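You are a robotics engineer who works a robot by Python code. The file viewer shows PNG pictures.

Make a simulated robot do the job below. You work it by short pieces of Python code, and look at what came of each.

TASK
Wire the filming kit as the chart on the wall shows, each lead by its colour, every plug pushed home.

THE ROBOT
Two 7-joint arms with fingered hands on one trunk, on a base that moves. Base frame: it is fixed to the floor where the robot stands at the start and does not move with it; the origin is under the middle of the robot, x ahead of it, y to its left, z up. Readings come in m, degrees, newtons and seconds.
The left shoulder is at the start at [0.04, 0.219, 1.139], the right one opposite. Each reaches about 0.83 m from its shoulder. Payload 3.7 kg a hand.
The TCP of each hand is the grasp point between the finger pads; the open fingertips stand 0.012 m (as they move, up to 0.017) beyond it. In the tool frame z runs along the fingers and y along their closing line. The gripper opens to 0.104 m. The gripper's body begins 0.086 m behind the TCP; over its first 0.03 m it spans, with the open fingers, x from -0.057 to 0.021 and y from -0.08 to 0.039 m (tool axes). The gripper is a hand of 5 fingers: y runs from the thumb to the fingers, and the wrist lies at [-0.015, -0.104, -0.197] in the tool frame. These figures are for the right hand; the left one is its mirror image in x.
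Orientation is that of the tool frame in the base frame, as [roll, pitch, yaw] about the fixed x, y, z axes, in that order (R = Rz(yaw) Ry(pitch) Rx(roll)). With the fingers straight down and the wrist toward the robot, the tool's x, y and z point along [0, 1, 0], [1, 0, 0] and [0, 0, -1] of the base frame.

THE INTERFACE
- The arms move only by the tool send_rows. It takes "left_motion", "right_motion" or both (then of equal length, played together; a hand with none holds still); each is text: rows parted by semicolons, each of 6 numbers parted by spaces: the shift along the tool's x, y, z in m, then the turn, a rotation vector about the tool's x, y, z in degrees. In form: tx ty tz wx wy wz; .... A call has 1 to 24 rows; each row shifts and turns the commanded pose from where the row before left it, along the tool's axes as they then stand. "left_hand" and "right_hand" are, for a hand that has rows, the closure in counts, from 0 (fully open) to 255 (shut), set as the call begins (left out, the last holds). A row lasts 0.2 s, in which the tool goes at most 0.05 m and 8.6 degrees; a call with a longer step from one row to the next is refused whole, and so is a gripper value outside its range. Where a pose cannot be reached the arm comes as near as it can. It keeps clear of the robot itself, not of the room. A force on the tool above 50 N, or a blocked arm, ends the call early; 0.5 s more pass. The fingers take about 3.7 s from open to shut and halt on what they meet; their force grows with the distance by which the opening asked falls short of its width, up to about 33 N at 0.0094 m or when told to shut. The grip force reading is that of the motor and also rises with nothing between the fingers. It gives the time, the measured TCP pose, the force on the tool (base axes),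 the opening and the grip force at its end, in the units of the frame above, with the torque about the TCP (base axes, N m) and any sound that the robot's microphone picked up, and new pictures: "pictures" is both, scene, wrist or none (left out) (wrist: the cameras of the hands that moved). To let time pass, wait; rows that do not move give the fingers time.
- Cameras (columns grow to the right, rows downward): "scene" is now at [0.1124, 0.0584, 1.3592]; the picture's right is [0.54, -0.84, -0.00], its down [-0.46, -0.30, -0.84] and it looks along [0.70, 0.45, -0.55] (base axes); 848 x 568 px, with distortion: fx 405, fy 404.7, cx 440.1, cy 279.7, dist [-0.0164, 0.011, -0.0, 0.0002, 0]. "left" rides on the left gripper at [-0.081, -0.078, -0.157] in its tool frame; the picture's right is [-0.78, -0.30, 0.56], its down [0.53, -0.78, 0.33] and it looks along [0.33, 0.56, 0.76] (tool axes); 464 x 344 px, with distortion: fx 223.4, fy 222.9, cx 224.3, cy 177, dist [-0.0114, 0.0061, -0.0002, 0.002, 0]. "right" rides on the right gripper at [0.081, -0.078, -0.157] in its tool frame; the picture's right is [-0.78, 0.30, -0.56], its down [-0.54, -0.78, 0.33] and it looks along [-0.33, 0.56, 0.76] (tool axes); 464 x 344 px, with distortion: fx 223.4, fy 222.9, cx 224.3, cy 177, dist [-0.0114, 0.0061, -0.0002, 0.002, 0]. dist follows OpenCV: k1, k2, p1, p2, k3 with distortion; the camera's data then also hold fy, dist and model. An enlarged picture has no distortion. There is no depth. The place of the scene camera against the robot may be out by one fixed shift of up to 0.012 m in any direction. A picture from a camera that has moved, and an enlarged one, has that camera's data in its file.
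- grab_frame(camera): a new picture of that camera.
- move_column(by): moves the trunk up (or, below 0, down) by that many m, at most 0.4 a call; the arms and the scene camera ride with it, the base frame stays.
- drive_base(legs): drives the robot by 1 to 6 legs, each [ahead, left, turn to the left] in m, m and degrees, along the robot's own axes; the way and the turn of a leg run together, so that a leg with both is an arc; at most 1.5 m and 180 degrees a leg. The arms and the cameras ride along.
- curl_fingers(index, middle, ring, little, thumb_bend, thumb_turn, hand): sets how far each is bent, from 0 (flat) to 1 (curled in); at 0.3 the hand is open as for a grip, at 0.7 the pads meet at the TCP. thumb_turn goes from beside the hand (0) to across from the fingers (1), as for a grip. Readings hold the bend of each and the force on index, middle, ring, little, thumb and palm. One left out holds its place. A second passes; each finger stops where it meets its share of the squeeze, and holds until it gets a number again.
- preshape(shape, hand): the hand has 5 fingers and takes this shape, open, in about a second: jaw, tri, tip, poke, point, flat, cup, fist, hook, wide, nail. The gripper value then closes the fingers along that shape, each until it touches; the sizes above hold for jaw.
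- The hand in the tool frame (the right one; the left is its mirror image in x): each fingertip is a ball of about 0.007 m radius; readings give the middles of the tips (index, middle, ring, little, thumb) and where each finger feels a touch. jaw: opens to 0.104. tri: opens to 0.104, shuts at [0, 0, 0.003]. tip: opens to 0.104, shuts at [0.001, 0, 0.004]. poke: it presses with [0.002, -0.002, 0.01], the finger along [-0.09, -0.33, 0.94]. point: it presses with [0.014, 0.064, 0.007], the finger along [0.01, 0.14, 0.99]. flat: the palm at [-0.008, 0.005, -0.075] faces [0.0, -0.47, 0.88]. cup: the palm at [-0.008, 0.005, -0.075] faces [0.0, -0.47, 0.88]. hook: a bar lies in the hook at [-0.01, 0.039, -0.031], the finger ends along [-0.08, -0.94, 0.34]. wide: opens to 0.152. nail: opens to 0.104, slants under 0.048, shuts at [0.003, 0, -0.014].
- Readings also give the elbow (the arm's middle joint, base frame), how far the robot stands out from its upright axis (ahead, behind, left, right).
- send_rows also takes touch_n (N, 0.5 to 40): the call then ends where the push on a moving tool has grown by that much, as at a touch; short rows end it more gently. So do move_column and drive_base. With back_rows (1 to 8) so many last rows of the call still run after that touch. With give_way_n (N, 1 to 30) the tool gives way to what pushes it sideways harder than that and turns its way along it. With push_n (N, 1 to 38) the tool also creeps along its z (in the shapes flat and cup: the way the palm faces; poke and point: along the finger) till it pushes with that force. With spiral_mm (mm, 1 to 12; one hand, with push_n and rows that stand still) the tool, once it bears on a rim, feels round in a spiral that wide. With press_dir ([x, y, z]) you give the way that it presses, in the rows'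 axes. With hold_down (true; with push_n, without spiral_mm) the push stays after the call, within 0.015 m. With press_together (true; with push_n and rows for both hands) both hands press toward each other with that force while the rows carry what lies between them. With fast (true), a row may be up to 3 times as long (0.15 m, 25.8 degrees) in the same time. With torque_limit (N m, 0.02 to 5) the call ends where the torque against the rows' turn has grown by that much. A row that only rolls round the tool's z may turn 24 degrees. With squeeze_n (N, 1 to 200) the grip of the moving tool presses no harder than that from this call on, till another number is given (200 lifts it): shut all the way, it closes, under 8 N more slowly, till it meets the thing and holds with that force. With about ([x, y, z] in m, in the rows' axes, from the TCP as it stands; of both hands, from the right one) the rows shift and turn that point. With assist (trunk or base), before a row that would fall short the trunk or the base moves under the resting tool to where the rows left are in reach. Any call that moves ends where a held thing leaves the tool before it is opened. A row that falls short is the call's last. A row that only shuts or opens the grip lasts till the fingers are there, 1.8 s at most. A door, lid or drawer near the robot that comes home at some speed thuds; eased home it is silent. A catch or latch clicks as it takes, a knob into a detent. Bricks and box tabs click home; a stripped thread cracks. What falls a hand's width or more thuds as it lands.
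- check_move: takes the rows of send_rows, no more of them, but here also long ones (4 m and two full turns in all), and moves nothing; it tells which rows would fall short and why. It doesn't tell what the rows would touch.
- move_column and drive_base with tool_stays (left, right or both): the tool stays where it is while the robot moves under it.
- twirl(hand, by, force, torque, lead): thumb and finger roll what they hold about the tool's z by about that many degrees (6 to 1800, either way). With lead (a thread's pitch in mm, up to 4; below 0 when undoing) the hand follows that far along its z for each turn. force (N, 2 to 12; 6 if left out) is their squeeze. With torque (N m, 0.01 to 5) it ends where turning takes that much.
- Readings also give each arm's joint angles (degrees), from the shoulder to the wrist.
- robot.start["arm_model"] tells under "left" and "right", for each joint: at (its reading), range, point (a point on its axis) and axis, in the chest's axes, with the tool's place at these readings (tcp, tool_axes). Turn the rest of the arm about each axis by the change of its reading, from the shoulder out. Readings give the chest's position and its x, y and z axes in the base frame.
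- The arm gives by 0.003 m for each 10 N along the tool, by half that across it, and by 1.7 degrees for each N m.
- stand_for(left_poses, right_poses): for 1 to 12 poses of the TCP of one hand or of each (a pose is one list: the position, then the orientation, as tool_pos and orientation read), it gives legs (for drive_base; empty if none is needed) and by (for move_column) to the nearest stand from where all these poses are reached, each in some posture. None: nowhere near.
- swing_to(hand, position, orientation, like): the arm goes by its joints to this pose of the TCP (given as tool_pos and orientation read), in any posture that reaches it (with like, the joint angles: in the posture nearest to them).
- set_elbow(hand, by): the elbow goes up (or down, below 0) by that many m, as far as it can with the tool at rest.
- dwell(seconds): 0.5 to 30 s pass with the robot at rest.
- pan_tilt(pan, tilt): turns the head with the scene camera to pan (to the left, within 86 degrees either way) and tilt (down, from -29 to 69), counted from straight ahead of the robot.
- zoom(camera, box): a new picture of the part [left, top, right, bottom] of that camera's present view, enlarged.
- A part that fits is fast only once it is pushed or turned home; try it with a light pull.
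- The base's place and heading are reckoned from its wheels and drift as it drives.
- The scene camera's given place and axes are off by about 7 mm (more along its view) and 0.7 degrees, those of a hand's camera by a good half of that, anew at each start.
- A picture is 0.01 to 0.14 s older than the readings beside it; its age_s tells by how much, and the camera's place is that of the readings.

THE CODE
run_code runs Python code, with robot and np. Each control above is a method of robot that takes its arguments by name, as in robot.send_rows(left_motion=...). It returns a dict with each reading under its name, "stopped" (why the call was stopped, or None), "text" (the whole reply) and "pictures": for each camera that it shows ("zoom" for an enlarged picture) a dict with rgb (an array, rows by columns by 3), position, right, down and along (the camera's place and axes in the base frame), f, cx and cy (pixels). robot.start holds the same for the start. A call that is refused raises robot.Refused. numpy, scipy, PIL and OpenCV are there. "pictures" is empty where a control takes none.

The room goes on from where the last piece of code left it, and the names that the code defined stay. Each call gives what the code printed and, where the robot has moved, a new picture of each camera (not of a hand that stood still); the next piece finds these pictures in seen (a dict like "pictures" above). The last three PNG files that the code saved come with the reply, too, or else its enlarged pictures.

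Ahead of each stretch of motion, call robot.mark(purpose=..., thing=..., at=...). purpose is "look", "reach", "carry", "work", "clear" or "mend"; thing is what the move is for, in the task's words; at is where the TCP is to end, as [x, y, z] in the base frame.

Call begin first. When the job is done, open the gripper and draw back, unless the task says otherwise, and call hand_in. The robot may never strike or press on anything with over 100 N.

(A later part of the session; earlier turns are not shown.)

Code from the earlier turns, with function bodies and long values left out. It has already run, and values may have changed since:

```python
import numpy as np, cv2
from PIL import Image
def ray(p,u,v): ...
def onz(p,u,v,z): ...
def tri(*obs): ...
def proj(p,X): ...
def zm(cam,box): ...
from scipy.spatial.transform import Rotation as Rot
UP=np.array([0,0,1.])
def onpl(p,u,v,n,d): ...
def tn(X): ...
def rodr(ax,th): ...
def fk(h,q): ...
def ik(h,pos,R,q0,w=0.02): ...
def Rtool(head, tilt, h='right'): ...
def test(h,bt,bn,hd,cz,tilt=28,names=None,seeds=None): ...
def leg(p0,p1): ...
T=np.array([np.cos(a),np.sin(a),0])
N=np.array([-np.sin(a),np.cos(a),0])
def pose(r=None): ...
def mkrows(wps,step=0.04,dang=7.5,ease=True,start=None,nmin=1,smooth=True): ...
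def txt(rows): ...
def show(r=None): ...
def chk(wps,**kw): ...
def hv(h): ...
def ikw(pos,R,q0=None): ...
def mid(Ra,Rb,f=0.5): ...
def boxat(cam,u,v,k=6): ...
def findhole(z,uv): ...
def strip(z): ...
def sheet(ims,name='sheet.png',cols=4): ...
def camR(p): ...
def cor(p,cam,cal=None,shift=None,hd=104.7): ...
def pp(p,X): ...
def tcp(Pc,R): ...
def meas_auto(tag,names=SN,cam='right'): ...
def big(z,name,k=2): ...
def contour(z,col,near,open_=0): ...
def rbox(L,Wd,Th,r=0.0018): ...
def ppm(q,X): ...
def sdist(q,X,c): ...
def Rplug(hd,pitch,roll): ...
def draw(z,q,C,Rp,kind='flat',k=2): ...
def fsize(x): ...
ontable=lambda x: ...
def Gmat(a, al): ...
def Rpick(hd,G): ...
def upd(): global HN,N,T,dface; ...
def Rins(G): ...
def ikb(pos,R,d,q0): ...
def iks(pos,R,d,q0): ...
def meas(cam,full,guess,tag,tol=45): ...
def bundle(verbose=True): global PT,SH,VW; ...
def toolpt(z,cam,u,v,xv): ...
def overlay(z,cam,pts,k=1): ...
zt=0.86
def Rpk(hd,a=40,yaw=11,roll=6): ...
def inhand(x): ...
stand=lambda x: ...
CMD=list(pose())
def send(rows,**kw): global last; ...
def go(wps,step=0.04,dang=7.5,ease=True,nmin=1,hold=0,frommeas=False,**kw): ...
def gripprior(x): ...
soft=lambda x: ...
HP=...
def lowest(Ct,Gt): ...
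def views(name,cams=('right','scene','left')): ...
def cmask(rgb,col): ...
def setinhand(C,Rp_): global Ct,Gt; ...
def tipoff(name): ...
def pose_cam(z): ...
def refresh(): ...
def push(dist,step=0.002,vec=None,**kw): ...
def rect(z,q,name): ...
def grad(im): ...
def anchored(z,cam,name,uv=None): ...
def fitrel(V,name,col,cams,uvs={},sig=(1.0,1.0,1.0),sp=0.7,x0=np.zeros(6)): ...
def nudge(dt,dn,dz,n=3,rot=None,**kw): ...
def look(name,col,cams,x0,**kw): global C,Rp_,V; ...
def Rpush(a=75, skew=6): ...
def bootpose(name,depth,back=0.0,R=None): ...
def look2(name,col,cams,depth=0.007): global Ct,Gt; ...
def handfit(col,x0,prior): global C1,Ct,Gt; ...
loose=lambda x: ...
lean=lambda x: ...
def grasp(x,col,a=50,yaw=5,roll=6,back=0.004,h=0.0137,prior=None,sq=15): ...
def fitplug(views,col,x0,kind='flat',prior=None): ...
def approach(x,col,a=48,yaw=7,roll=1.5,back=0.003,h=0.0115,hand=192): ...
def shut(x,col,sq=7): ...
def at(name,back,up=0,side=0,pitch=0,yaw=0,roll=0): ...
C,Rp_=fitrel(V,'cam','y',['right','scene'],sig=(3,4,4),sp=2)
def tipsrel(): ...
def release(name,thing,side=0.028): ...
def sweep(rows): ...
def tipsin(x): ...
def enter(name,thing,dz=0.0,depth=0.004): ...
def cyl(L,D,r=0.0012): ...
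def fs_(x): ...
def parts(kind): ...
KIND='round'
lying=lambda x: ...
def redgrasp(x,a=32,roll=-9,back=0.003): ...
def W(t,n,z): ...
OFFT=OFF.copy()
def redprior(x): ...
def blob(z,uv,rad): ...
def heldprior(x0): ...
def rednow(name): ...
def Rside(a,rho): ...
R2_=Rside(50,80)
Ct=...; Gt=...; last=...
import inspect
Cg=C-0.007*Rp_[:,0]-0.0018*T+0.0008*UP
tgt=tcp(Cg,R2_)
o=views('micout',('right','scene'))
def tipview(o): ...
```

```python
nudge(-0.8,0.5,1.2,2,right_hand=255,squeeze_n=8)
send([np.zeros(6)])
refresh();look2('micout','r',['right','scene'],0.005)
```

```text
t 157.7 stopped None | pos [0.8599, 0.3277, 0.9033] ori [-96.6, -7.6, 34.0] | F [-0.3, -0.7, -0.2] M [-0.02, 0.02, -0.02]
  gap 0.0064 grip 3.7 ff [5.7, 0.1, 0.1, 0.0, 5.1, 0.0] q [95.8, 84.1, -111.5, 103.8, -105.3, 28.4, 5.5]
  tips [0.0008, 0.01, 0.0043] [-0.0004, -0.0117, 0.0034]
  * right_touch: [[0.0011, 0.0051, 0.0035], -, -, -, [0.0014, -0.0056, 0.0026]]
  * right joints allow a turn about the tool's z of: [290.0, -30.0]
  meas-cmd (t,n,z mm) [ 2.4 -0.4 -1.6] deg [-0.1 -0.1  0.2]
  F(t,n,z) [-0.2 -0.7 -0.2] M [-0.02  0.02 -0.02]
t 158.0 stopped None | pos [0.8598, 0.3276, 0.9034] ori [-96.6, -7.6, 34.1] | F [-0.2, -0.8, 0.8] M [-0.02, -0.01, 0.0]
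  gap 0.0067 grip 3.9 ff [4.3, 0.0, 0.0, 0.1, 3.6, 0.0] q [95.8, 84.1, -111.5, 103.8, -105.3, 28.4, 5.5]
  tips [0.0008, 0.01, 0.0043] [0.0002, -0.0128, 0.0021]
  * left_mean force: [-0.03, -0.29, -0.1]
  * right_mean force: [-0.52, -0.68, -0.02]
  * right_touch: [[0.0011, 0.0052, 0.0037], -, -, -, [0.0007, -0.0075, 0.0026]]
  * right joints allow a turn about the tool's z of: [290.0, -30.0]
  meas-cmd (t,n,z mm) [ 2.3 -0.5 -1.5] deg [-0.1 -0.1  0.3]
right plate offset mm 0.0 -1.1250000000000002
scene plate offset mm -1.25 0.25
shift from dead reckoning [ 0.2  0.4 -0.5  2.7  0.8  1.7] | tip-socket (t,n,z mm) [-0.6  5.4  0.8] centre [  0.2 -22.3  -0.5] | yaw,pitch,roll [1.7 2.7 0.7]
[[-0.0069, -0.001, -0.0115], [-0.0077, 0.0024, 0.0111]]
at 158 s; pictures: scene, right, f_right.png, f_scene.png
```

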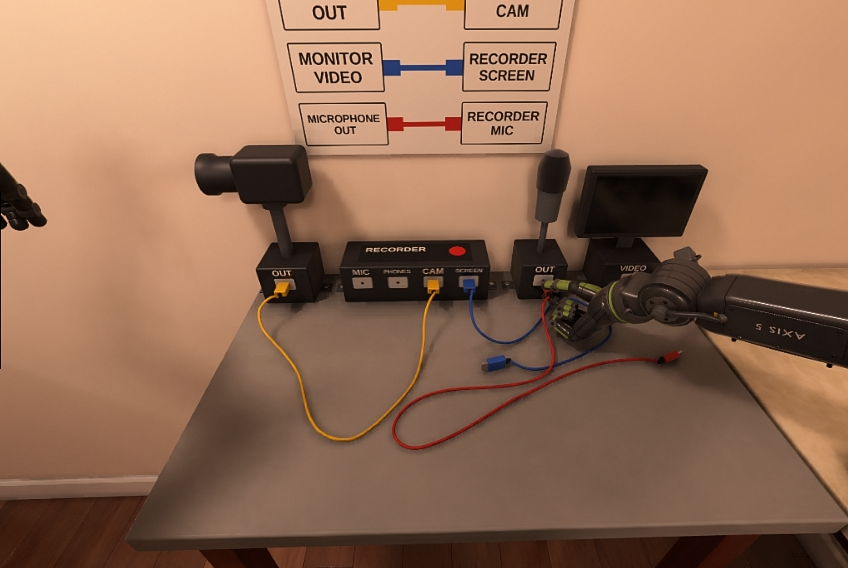

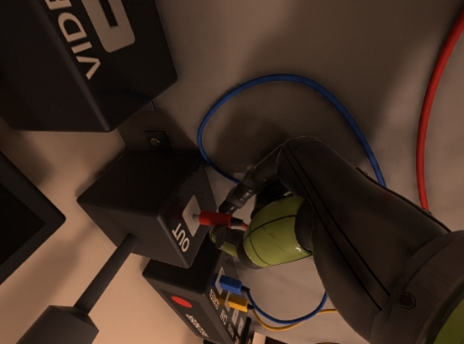

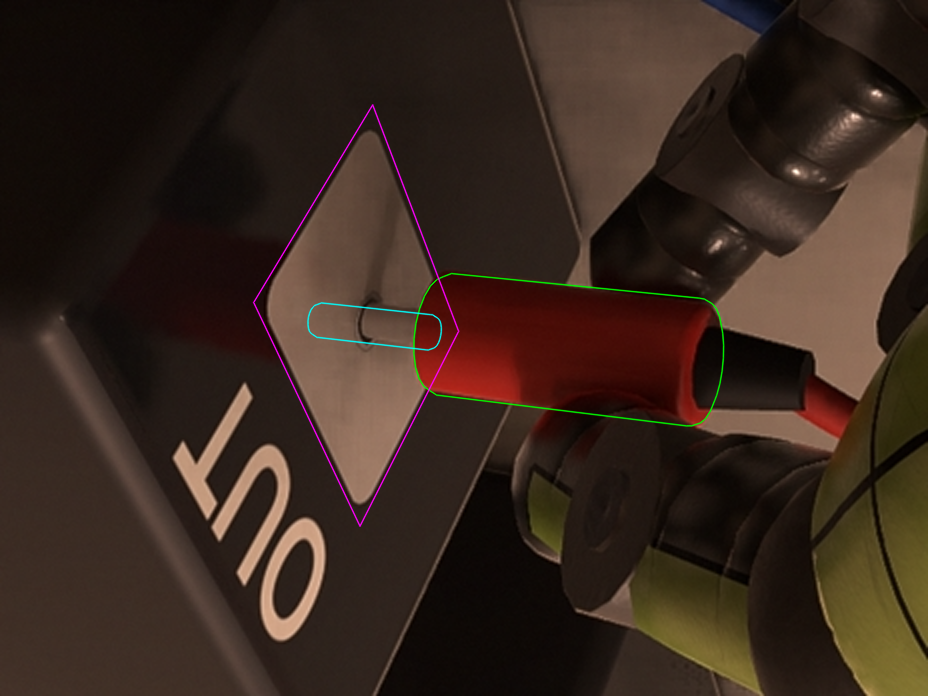

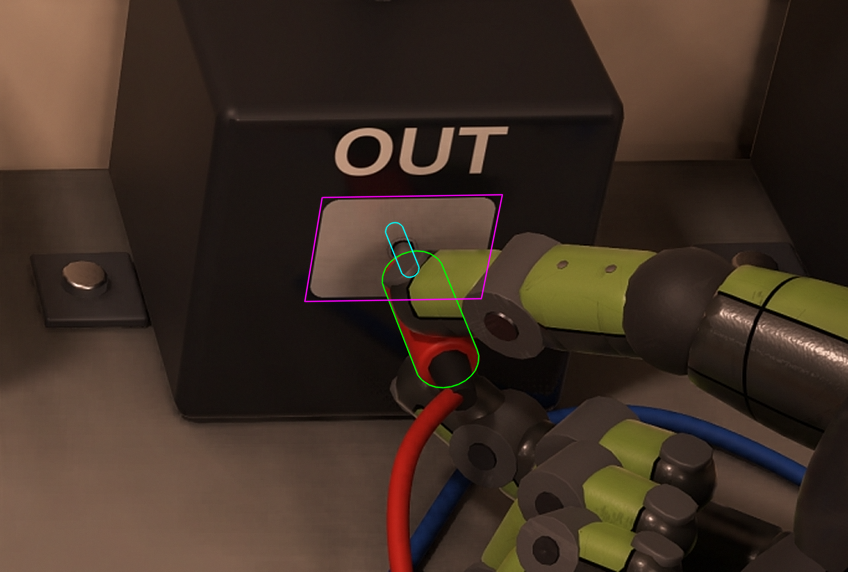

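```python
p,R=pose()
robot.mark(purpose='work',thing='red plug into MICROPHONE OUT',at=[float(v) for v in p+0.009*N])
nudge(0.5,10,1.5,5,rot=(-2,0,-1.5),right_hand=255,squeeze_n=16)
refresh();look2('micout','r',['right','scene'],0.010)
```

```text
t 159.4 stopped None | pos [0.8601, 0.3336, 0.9033] ori [-98.3, -6.3, 32.9] | F [-2.3, -10.1, -0.5] M [-0.05, 0.03, -0.01]
  gap 0.0052 grip 15.7 ff [15.8, 0.0, 0.0, 0.0, 15.3, 0.0] q [100.5, 82.3, -116.2, 102.1, -103.2, 30.1, 6.3]
  tips [0.0037, 0.0099, 0.0042] [-0.0011, -0.0112, 0.0015]
  * right_touch: [[0.0029, 0.0062, 0.0033], -, -, -, [-0.0001, -0.0049, 0.0018]]
  * right joints allow a turn about the tool's z of: [290.0, -40.0]
  meas-cmd (t,n,z mm) [ 1.3 -4.5 -3. ] deg [-0.3 -0.1  0.4]
  F(t,n,z) [ -1.1 -10.3  -0.5] M [-0.05  0.02 -0.01]
right plate offset mm -0.5 0.25
scene plate offset mm -1.25 0.25
shift from dead reckoning [ 0.8 -2.  -1.5  5.6  0.5  2.8] | tip-socket (t,n,z mm) [-0.5  7.8  1.2] centre [  0.8 -19.7  -1.5] | yaw,pitch,roll [2.8 5.6 0.4]
[[-0.0035, -0.0016, -0.0098], [-0.0054, 0.0044, 0.0111]]
at 159 s; pictures: scene, right, f_right.png, f_scene.png
```

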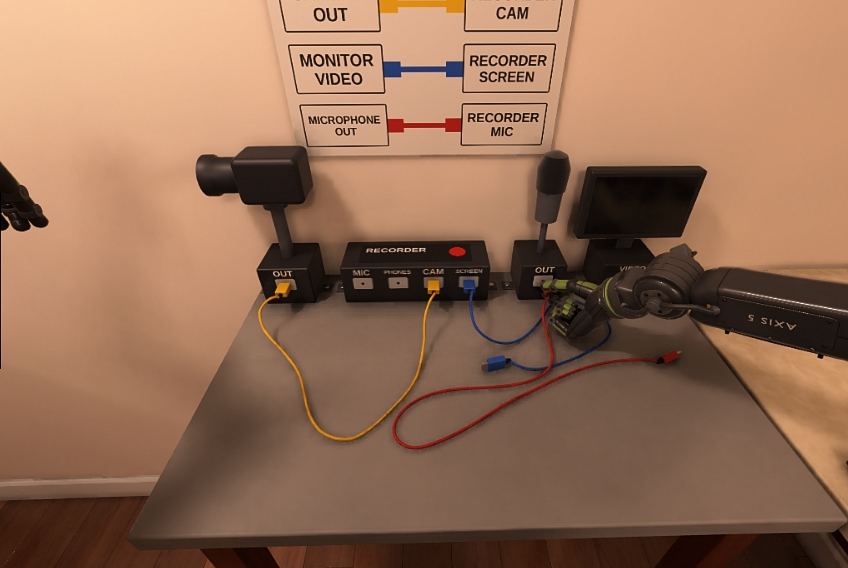

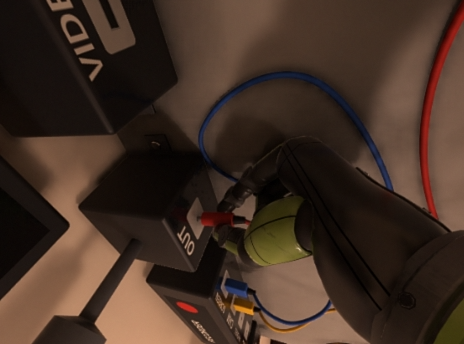

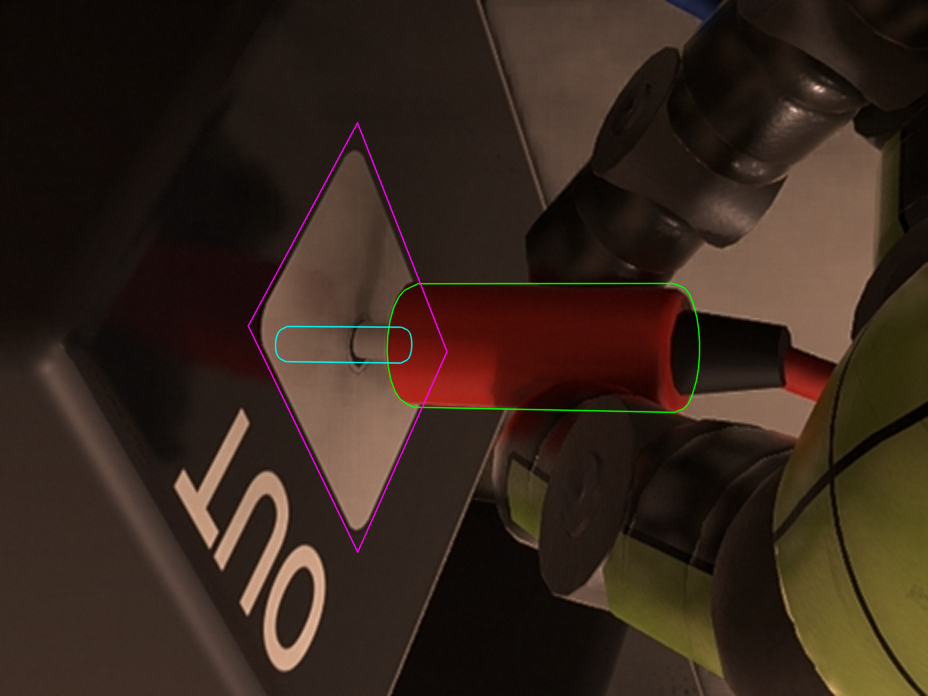

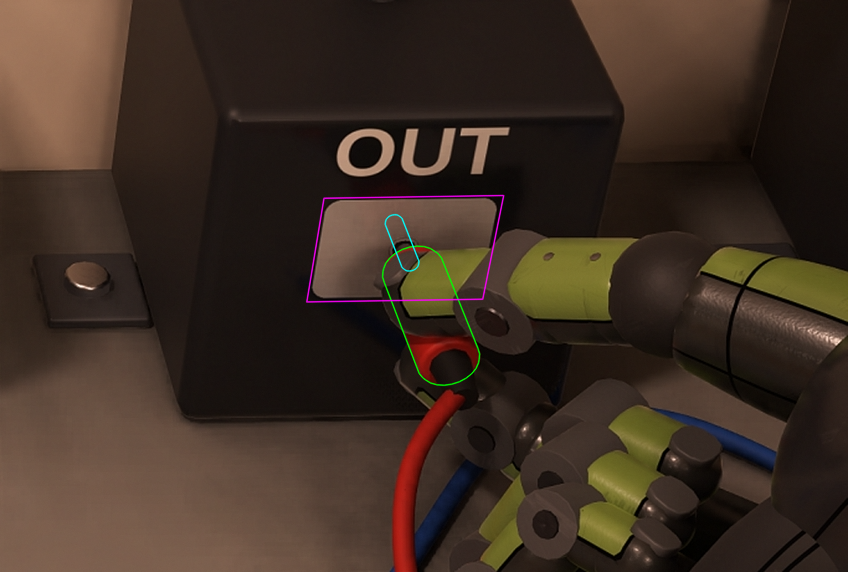

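```python
nudge(-1.5,0.5,3.5,5,rot=(-4,2,-2))
refresh();look2('micout','r',['right','scene'],0.010)
```

```text
t 160.7 stopped None | pos [0.8586, 0.334, 0.9068] ori [-100.2, -2.4, 30.9] | F [-2.1, -10.5, -2.6] M [-0.05, -0.01, 0.01]
  gap 0.0054 grip 16.3 ff [17.6, 0.1, 0.1, 0.0, 15.2, 0.0] q [101.3, 81.5, -115.1, 101.1, -98.0, 33.5, 6.4]
  tips [0.0038, 0.0103, 0.0047] [0.0001, -0.01, 0.0011]
  * right_touch: [[0.0033, 0.0058, 0.0043], -, -, -, [0.0007, -0.0049, 0.0022]]
  * right joints allow a turn about the tool's z of: [280.0, -40.0]
  meas-cmd (t,n,z mm) [ 1.2 -4.9 -3. ] deg [-0.2 -0.3  0.2]
  F(t,n,z) [ -0.9 -10.7  -2.6] M [-0.05 -0.02  0.01]
right plate offset mm -0.5 1.1250000000000002
scene plate offset mm -1.375 0.25
shift from dead reckoning [ 0.8 -0.7  0.8 -0.   0.1  2.1] | tip-socket (t,n,z mm) [-0.3  9.3  0.8] centre [  0.8 -18.4   0.8] | yaw,pitch,roll [ 2.1 -0.   0.1]
[[-0.0037, -0.001, -0.0087], [-0.0063, 0.0027, 0.0117]]
at 161 s; pictures: scene, right, f_right.png, f_scene.png
```

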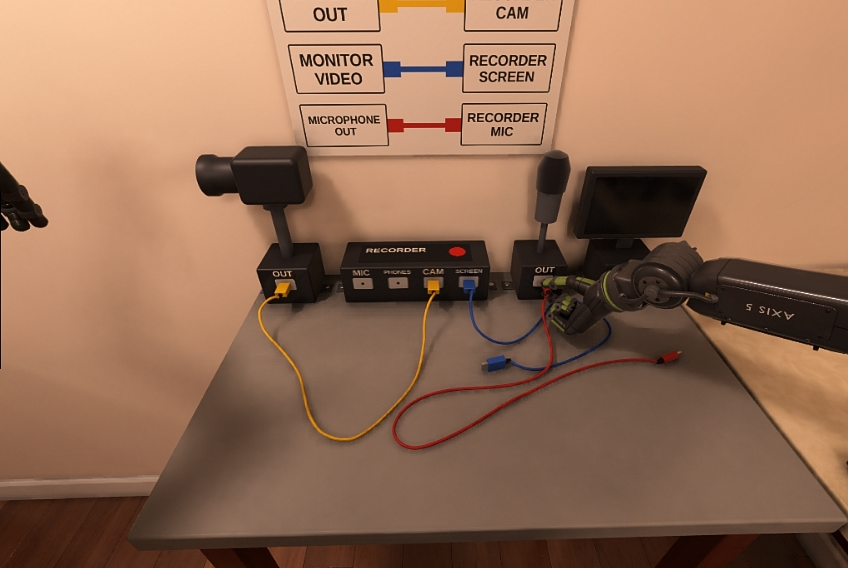

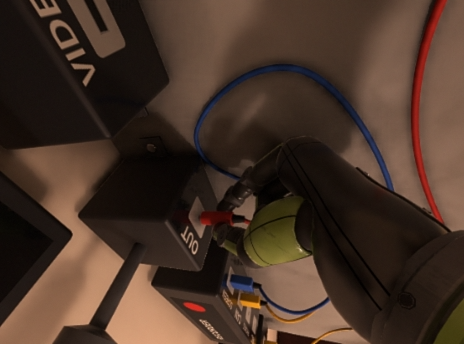

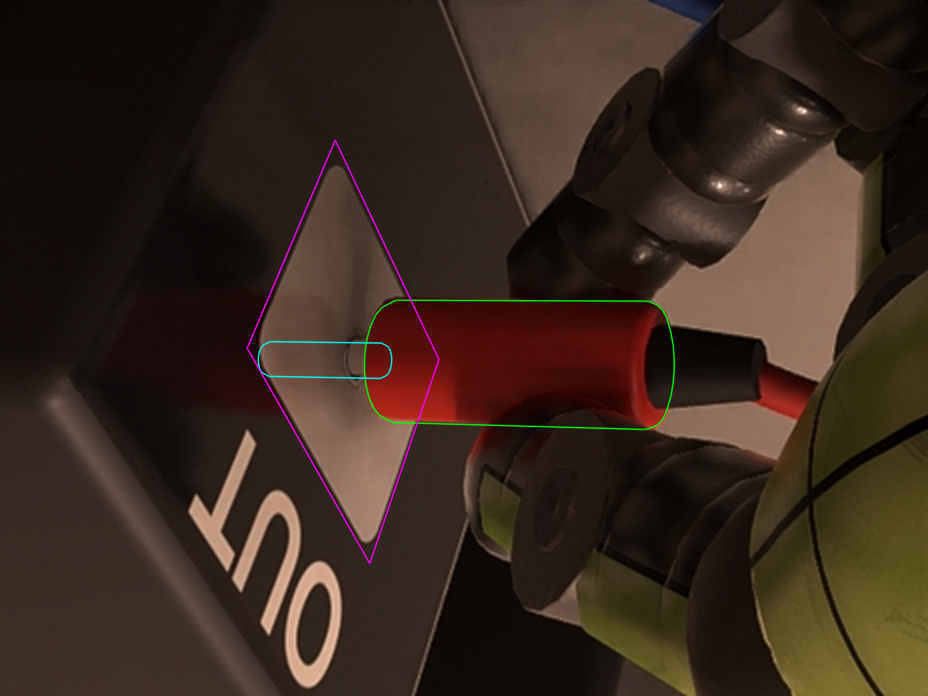

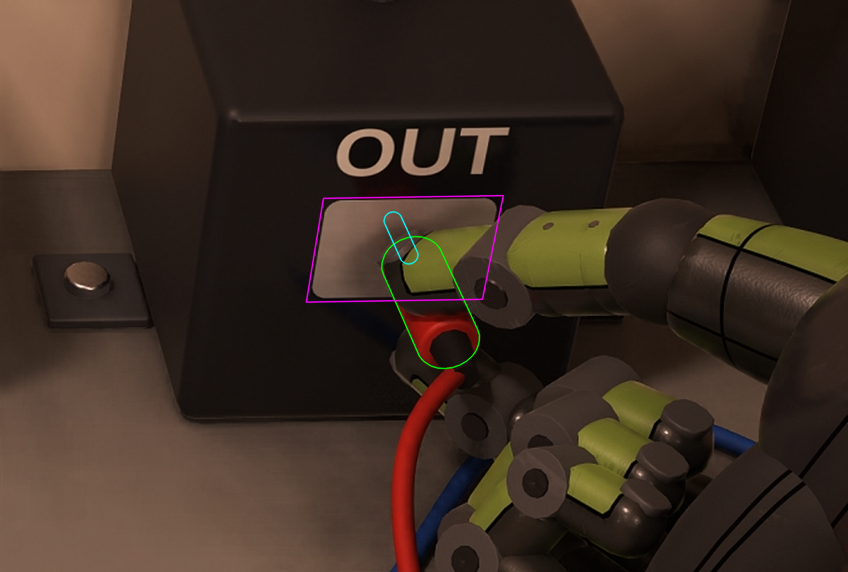

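```python
nudge(-0.5,6,0,4,rot=(-1,0,-1.5),right_hand=255,squeeze_n=21)
refresh();look2('micout','r',['right','scene'],0.012)
```

```text
t 161.9 stopped None | pos [0.858, 0.3393, 0.907] ori [-101.2, -1.6, 29.7] | F [-1.0, -11.2, -1.2] M [0.04, 0.02, 0.0]
  gap 0.0053 grip 21.1 ff [21.2, 0.0, 0.0, 0.1, 20.1, 0.0] q [101.4, 80.2, -114.7, 100.0, -97.8, 34.9, 8.3]
  tips [0.0009, 0.0111, 0.0039] [0.0001, -0.01, 0.0011]
  * right_touch: [[0.0013, 0.0059, 0.004], -, -, -, [0.0016, -0.0051, 0.0026]]
  * right joints allow a turn about the tool's z of: [270.0, -50.0]
  * heard: snap
  meas-cmd (t,n,z mm) [ 0.4 -5.7 -2.8] deg [-0.5 -0.3  0.5]
  F(t,n,z) [  0.3 -11.2  -1.2] M [0.04 0.02 0.  ]
right plate offset mm -3.75 -0.25
scene plate offset mm -1.25 0.25
shift from dead reckoning [-0.6  1.9  1.3  0.5 -0.2  0.8] | tip-socket (t,n,z mm) [-1.  13.9  1.5] centre [ -0.6 -13.8   1.3] | yaw,pitch,roll [ 0.8  0.5 -0.2]
[[-0.0068, 0.0019, -0.0096], [-0.0063, 0.0037, 0.0116]]
at 162 s; pictures: scene, right, f_right.png, f_scene.png
```

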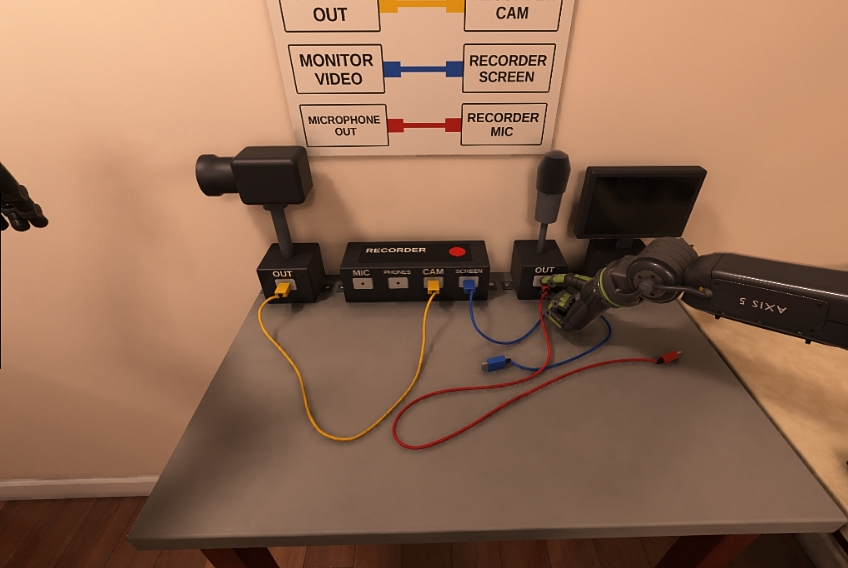

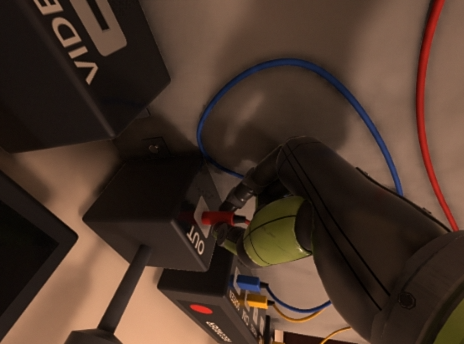

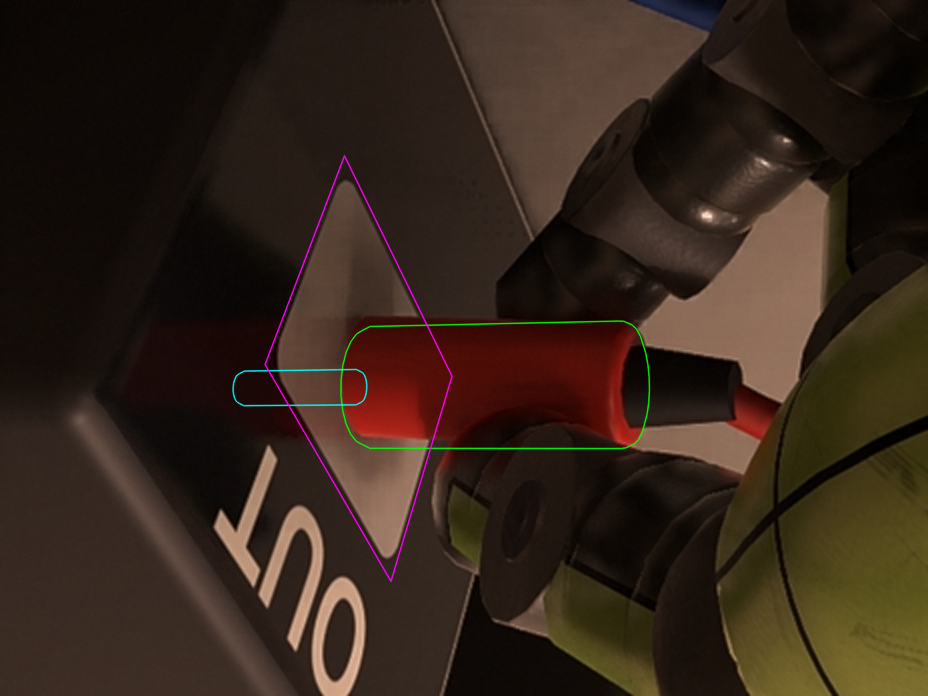

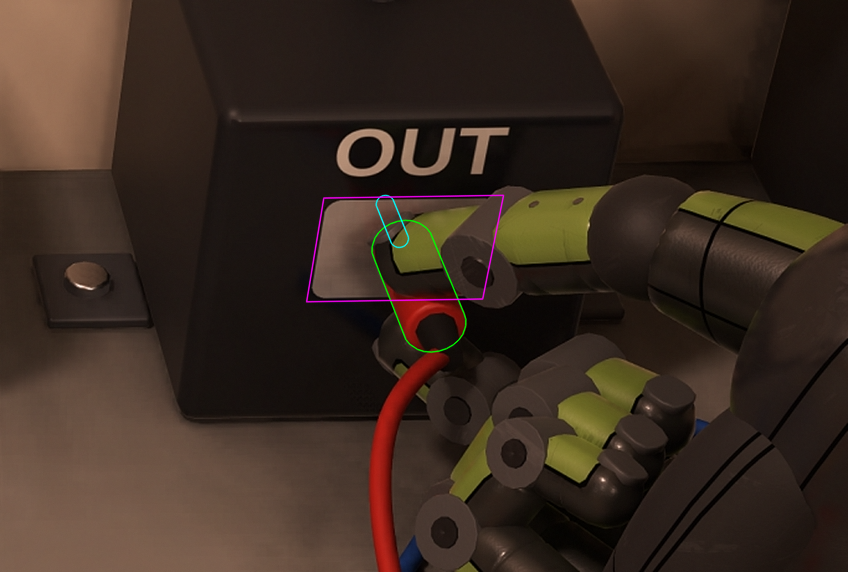

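```python
nudge(0,-8.3,-1.3,4,right_hand=255,squeeze_n=14)
refresh();look2('micout','r',['right','scene'],0.0137)
```

```text
t 163.2 stopped None | pos [0.8573, 0.3363, 0.9067] ori [-100.9, -1.7, 29.5] | F [-3.4, -1.2, -2.6] M [0.02, 0.01, 0.03]
  gap 0.0066 grip 14.6 ff [14.3, 0.1, 0.0, 0.0, 11.9, 0.0] q [101.4, 81.0, -114.5, 101.4, -99.3, 35.0, 9.6]
  tips [0.0036, 0.0093, 0.0053] [0.0018, -0.0102, 0.0023]
  * right_touch: [[0.0044, 0.0057, 0.0042], -, -, -, [0.0032, -0.0044, 0.0026]]
  * right joints allow a turn about the tool's z of: [280.0, -40.0]
  meas-cmd (t,n,z mm) [ 0.1 -0.5 -1.7] deg [-0.2 -0.2  0.3]
  F(t,n,z) [-3.2 -1.6 -2.6] M [0.02 0.01 0.03]
right plate offset mm 0.25 0.0
scene plate offset mm -1.375 0.375
shift from dead reckoning [ 0.3  0.1  1.2 -1.2  0.9  1.2] | tip-socket (t,n,z mm) [-0.3 13.8  0.6] centre [  0.3 -13.9   1.2] | yaw,pitch,roll [ 1.2 -1.2  0.9]
[[-0.0051, 0.0003, -0.0089], [-0.0062, 0.003, 0.0107]]
at 163 s; pictures: scene, f_right.png, f_scene.png
```

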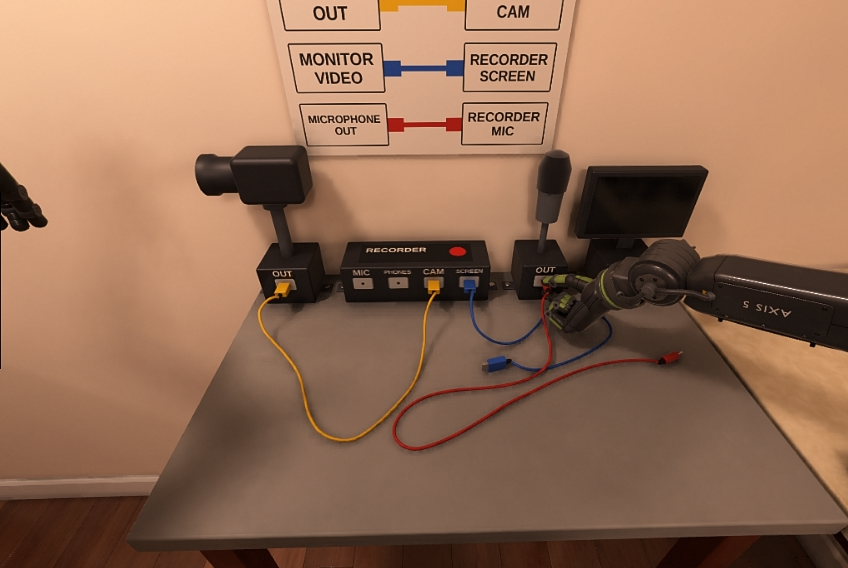

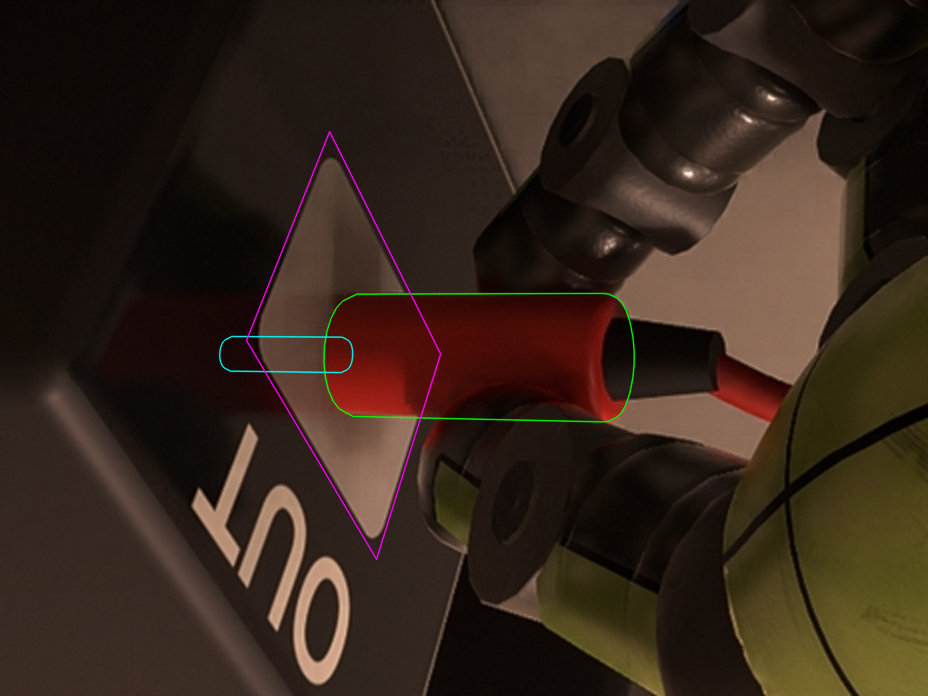

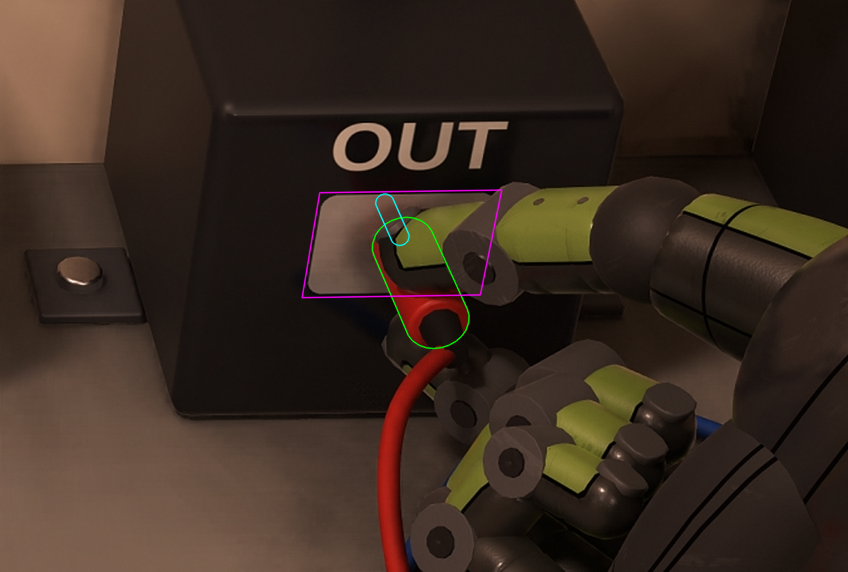

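```python
nudge(-1.0,-3.3,-0.8,2)
refresh();look2('micout','r',['right','scene'],0.0137)
```

```text
t 164.1 stopped None | pos [0.8566, 0.3373, 0.907] ori [-100.6, -1.8, 29.3] | F [-1.4, 4.9, -1.3] M [0.08, -0.04, 0.03]
  gap 0.0062 grip 13.8 ff [12.3, 0.2, 0.0, 0.1, 12.4, 0.0] q [101.3, 81.3, -114.4, 101.9, -100.2, 34.7, 10.3]
  tips [0.0009, 0.0096, 0.0045] [0.0032, -0.0108, 0.002]
  * right_touch: [[0.0019, 0.0065, 0.0027], -, -, -, [0.0037, -0.006, 0.0025]]
  * right joints allow a turn about the tool's z of: [280.0, -40.0]
  meas-cmd (t,n,z mm) [ 0.3  3.7 -0.6] deg [ 0.1 -0.1  0.1]
  F(t,n,z) [-2.   4.7 -1.3] M [ 0.08 -0.03  0.03]
right plate offset mm -1.75 -1.25
scene plate offset mm -1.375 0.25
shift from dead reckoning [ 0.1  0.1  1.4 -1.5  0.2  1. ] | tip-socket (t,n,z mm) [-0.3 13.8  0.6] centre [  0.1 -13.9   1.4] | yaw,pitch,roll [ 1.  -1.5  0.2]
[[-0.0085, 0.0025, -0.0094], [-0.007, 0.0019, 0.0112]]
at 164 s; pictures: scene, f_right.png, f_scene.png
```

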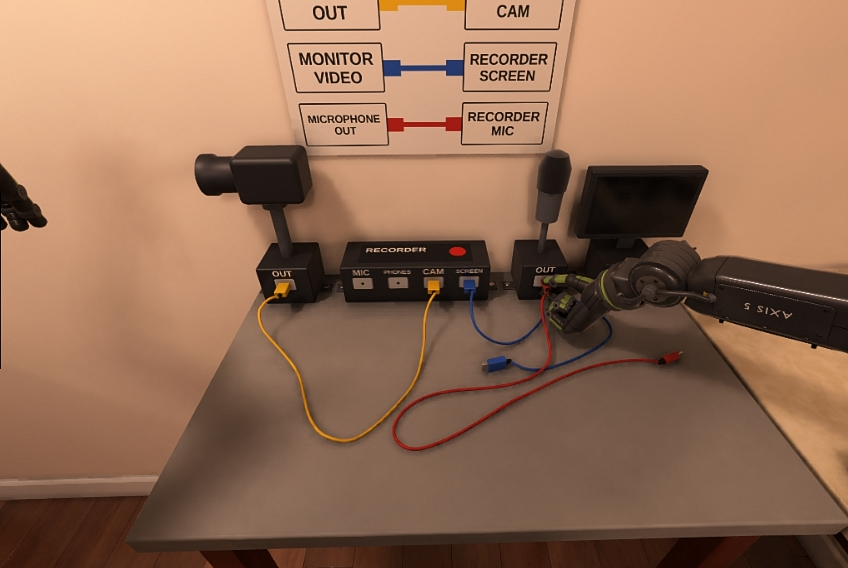

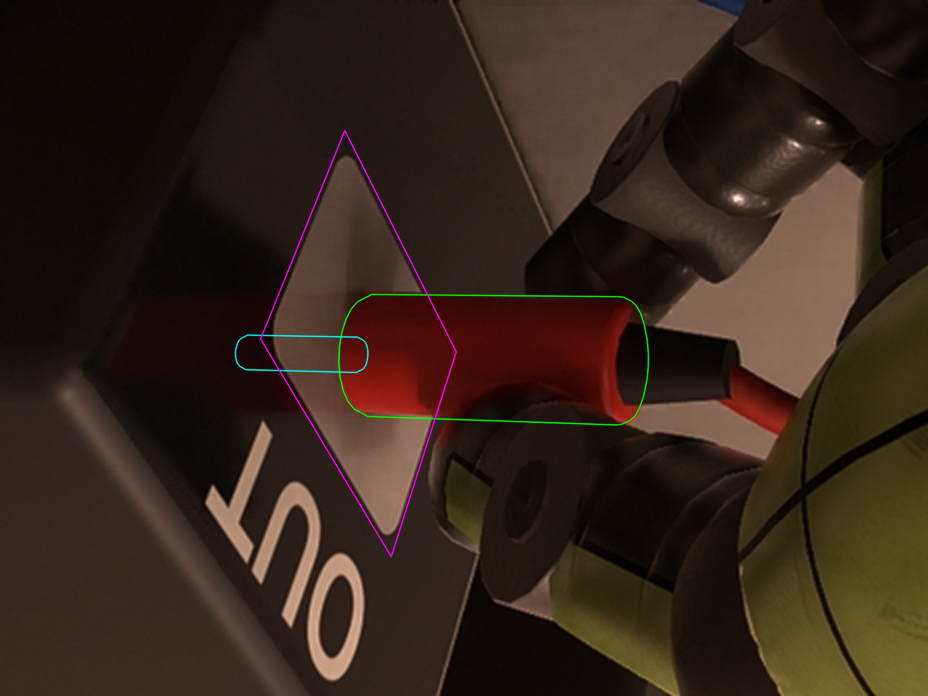

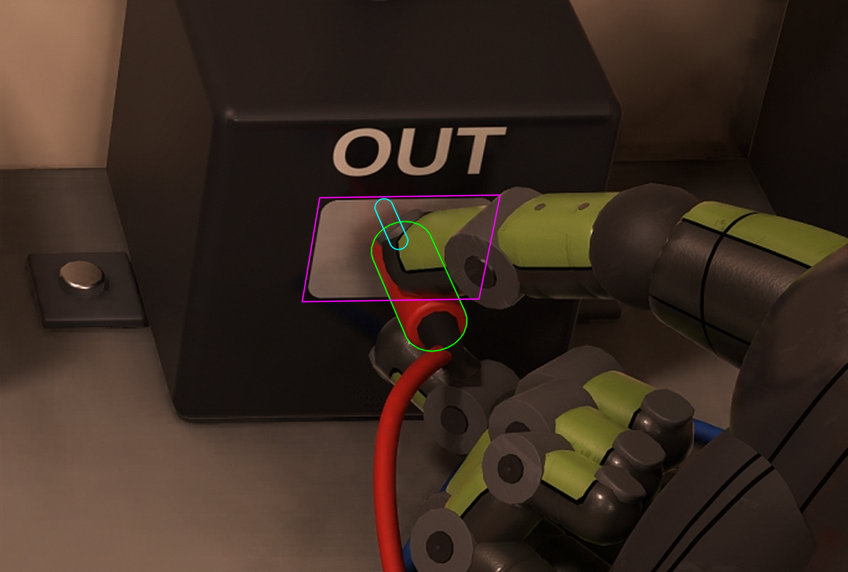

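```python
release('micout','red plug at MICROPHONE OUT',0.036)
full=robot.grab_frame(camera='scene')['pictures']['scene']
zb=zm('scene',boxat('scene',497,363,9));zr=zm('scene',boxat('scene',668,357,9));za=zm('scene',[440,255,740,456])
big(za,'a.png',1)
xb=fitplug([('scene',zb)],'b',[0.740,0.216,0.87,190,0,-90],kind='flat',prior=stand)
import shutil;shutil.copy('fit0.png','b.png')
xr=fitplug([('scene',zr)],'r',[1.008,0.191,0.866,17,0,0],kind='round',prior=lying)
print(tn(xb[:3]),tn(xr[:3]));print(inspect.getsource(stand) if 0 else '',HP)
```

```text
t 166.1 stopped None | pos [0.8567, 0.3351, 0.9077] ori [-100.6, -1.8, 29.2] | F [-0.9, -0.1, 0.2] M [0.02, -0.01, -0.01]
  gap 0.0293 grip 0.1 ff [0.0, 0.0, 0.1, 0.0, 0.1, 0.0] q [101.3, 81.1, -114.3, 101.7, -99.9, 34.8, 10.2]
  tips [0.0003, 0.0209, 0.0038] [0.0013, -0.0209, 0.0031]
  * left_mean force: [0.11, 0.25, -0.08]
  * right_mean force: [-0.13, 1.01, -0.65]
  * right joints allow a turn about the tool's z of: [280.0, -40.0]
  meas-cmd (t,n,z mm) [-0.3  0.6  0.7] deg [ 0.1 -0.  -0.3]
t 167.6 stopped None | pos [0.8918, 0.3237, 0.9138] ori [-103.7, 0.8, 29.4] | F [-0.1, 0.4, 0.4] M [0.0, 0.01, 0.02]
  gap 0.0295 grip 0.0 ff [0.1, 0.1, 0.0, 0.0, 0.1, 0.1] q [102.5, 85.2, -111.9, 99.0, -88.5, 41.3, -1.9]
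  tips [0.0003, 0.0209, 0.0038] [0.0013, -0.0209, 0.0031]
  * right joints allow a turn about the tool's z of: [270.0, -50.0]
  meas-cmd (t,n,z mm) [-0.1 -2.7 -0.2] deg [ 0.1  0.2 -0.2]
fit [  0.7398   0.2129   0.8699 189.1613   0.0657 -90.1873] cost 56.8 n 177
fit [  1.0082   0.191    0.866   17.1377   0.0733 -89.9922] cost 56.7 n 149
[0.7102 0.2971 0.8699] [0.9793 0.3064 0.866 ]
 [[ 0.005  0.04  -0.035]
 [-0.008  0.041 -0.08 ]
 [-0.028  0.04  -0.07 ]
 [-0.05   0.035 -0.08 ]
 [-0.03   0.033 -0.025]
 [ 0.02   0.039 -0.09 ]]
at 168 s; pictures: scene, right, a.png, b.png, fit0.png
```

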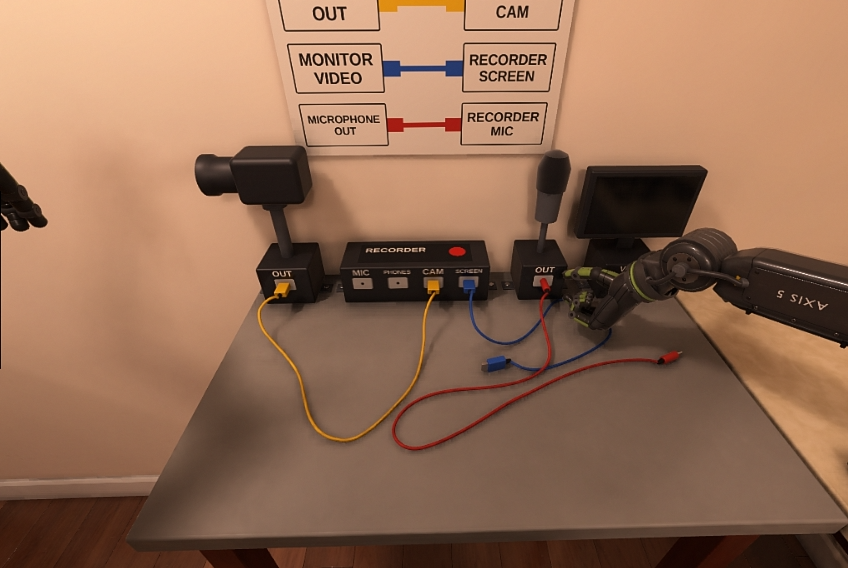

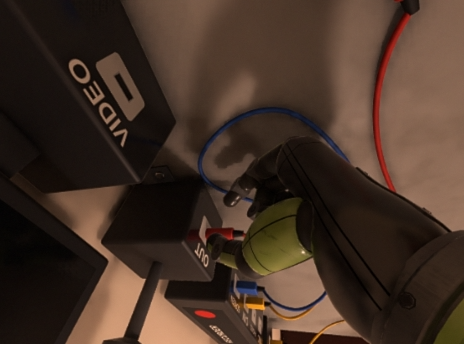

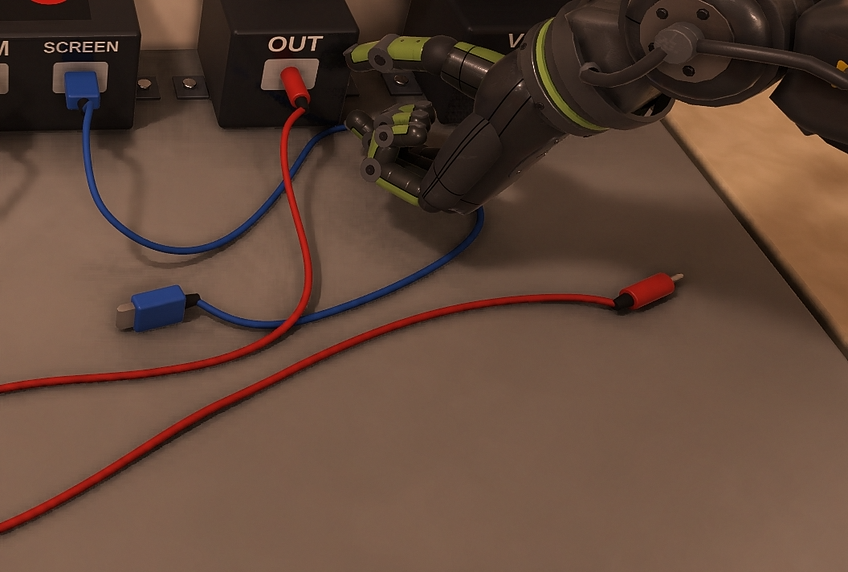

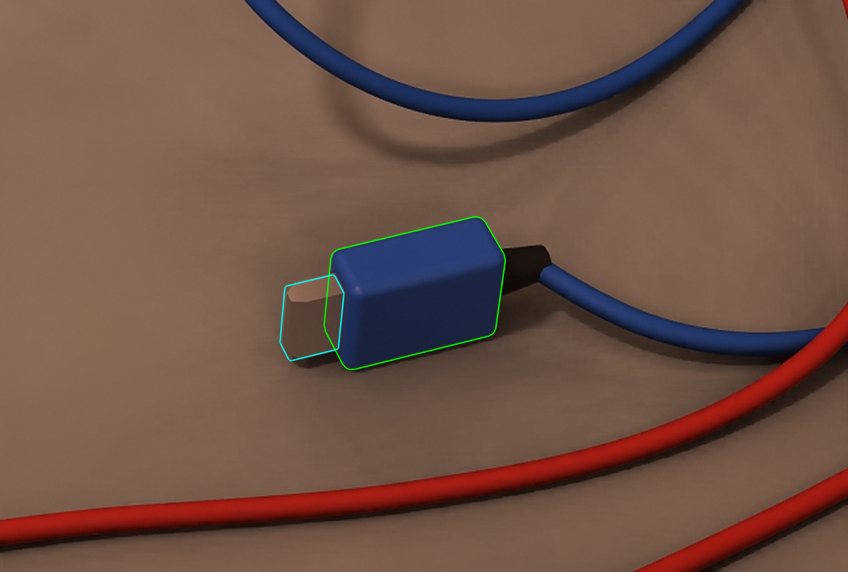

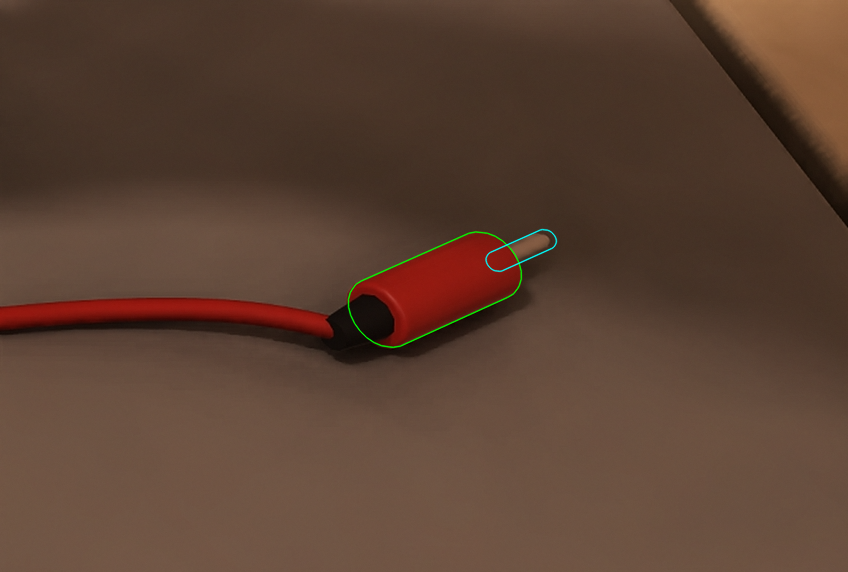

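```python
KIND='flat';TIPL=0.023;OFF=OFFT
p,R=CMD;Rp=Rpk(xb[3],48,7,2);Ch=np.r_[xb[:2],zt+0.0118+0.024]-0.003*hv(xb[3]);ph=tcp(Ch,Rp)
print(np.degrees(Rot.from_matrix(R.T@Rp).magnitude()))
wp=[(p+0.035*UP-0.03*N-0.005*T,mid(R,Rp,.15)),(0.25*p+0.75*ph+0.045*UP,mid(R,Rp,.8)),(ph,Rp)]
rows=mkrows(wp,0.03,7.8,start=tuple(CMD));sweep(rows);print(robot.check_move(right_motion=txt(rows))['text'],len(rows))
# predicted in-hand and VIDEO pose
Cg=np.r_[xb[:2],zt+0.0118]-0.003*hv(xb[3]);pg=tcp(Cg,Rp);Ct,Gt=Rp.T@(xb[:3]-pg),Rp.T@Rplug(*xb[3:])
print('hand pts at pick',[tn(pg+Rp@h).round(3).tolist() for h in HP])
pI,RI=at('video',0.009,0.004,pitch=-3,yaw=-2.5,roll=-2)
print('hand pts at video',[tn(pI+RI@h).round(3).tolist() for h in HP],'cam',tn(pI+RI@np.array([0.081,-0.078,-0.157])),'wrist',tn(pI+RI@np.array([-0.015,-0.104,-0.197])))
e=lambda R:[float(v) for v in Rot.from_matrix(R).as_euler('xyz',degrees=True)]
RI2=rodr(T,np.radians(-10))@rodr(UP,np.radians(-7))@RI
print(robot.stand_for(right_poses=[[float(v) for v in pg]+e(Rp),[float(v) for v in pI]+e(RI),[float(v) for v in pI+0.03*N]+e(RI2)])['text'])
```

```text
132.54935968651412
cam nearest the devices [1.    0.361 1.045]
wrist nearest the devices [0.937 0.278 1.067]
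tcp nearest the devices [0.847 0.422 0.921]
knuckle height [0.03  0.044 0.055 0.053 0.052 0.05  0.049 0.049 0.051 0.054 0.056 0.059
 0.062 0.066 0.057 0.048 0.038 0.033]
every row is in reach
right fingertips at the last pose, as now bent (base frame): [[0.741, 0.233, 0.895], [0.786, 0.209, 0.922], [0.803, 0.206, 0.915], [0.816, 0.206, 0.911], [0.743, 0.191, 0.895]] 18
hand pts at pick [[0.732, 0.34, 0.902], [0.774, 0.347, 0.923], [0.78, 0.348, 0.901], [0.802, 0.346, 0.891], [0.749, 0.337, 0.869], [0.763, 0.342, 0.95]]
hand pts at video [[1.0, 0.389, 0.877], [1.019, 0.347, 0.885], [0.997, 0.342, 0.885], [0.986, 0.321, 0.894], [0.966, 0.376, 0.885], [1.047, 0.357, 0.887]] cam [1.1292 0.3658 1.0091] wrist [1.0789 0.2795 1.048 ]
legs: [[0.075, 0.0, 0.0]]
by: 0.0
at 168 s; pictures: scene
```

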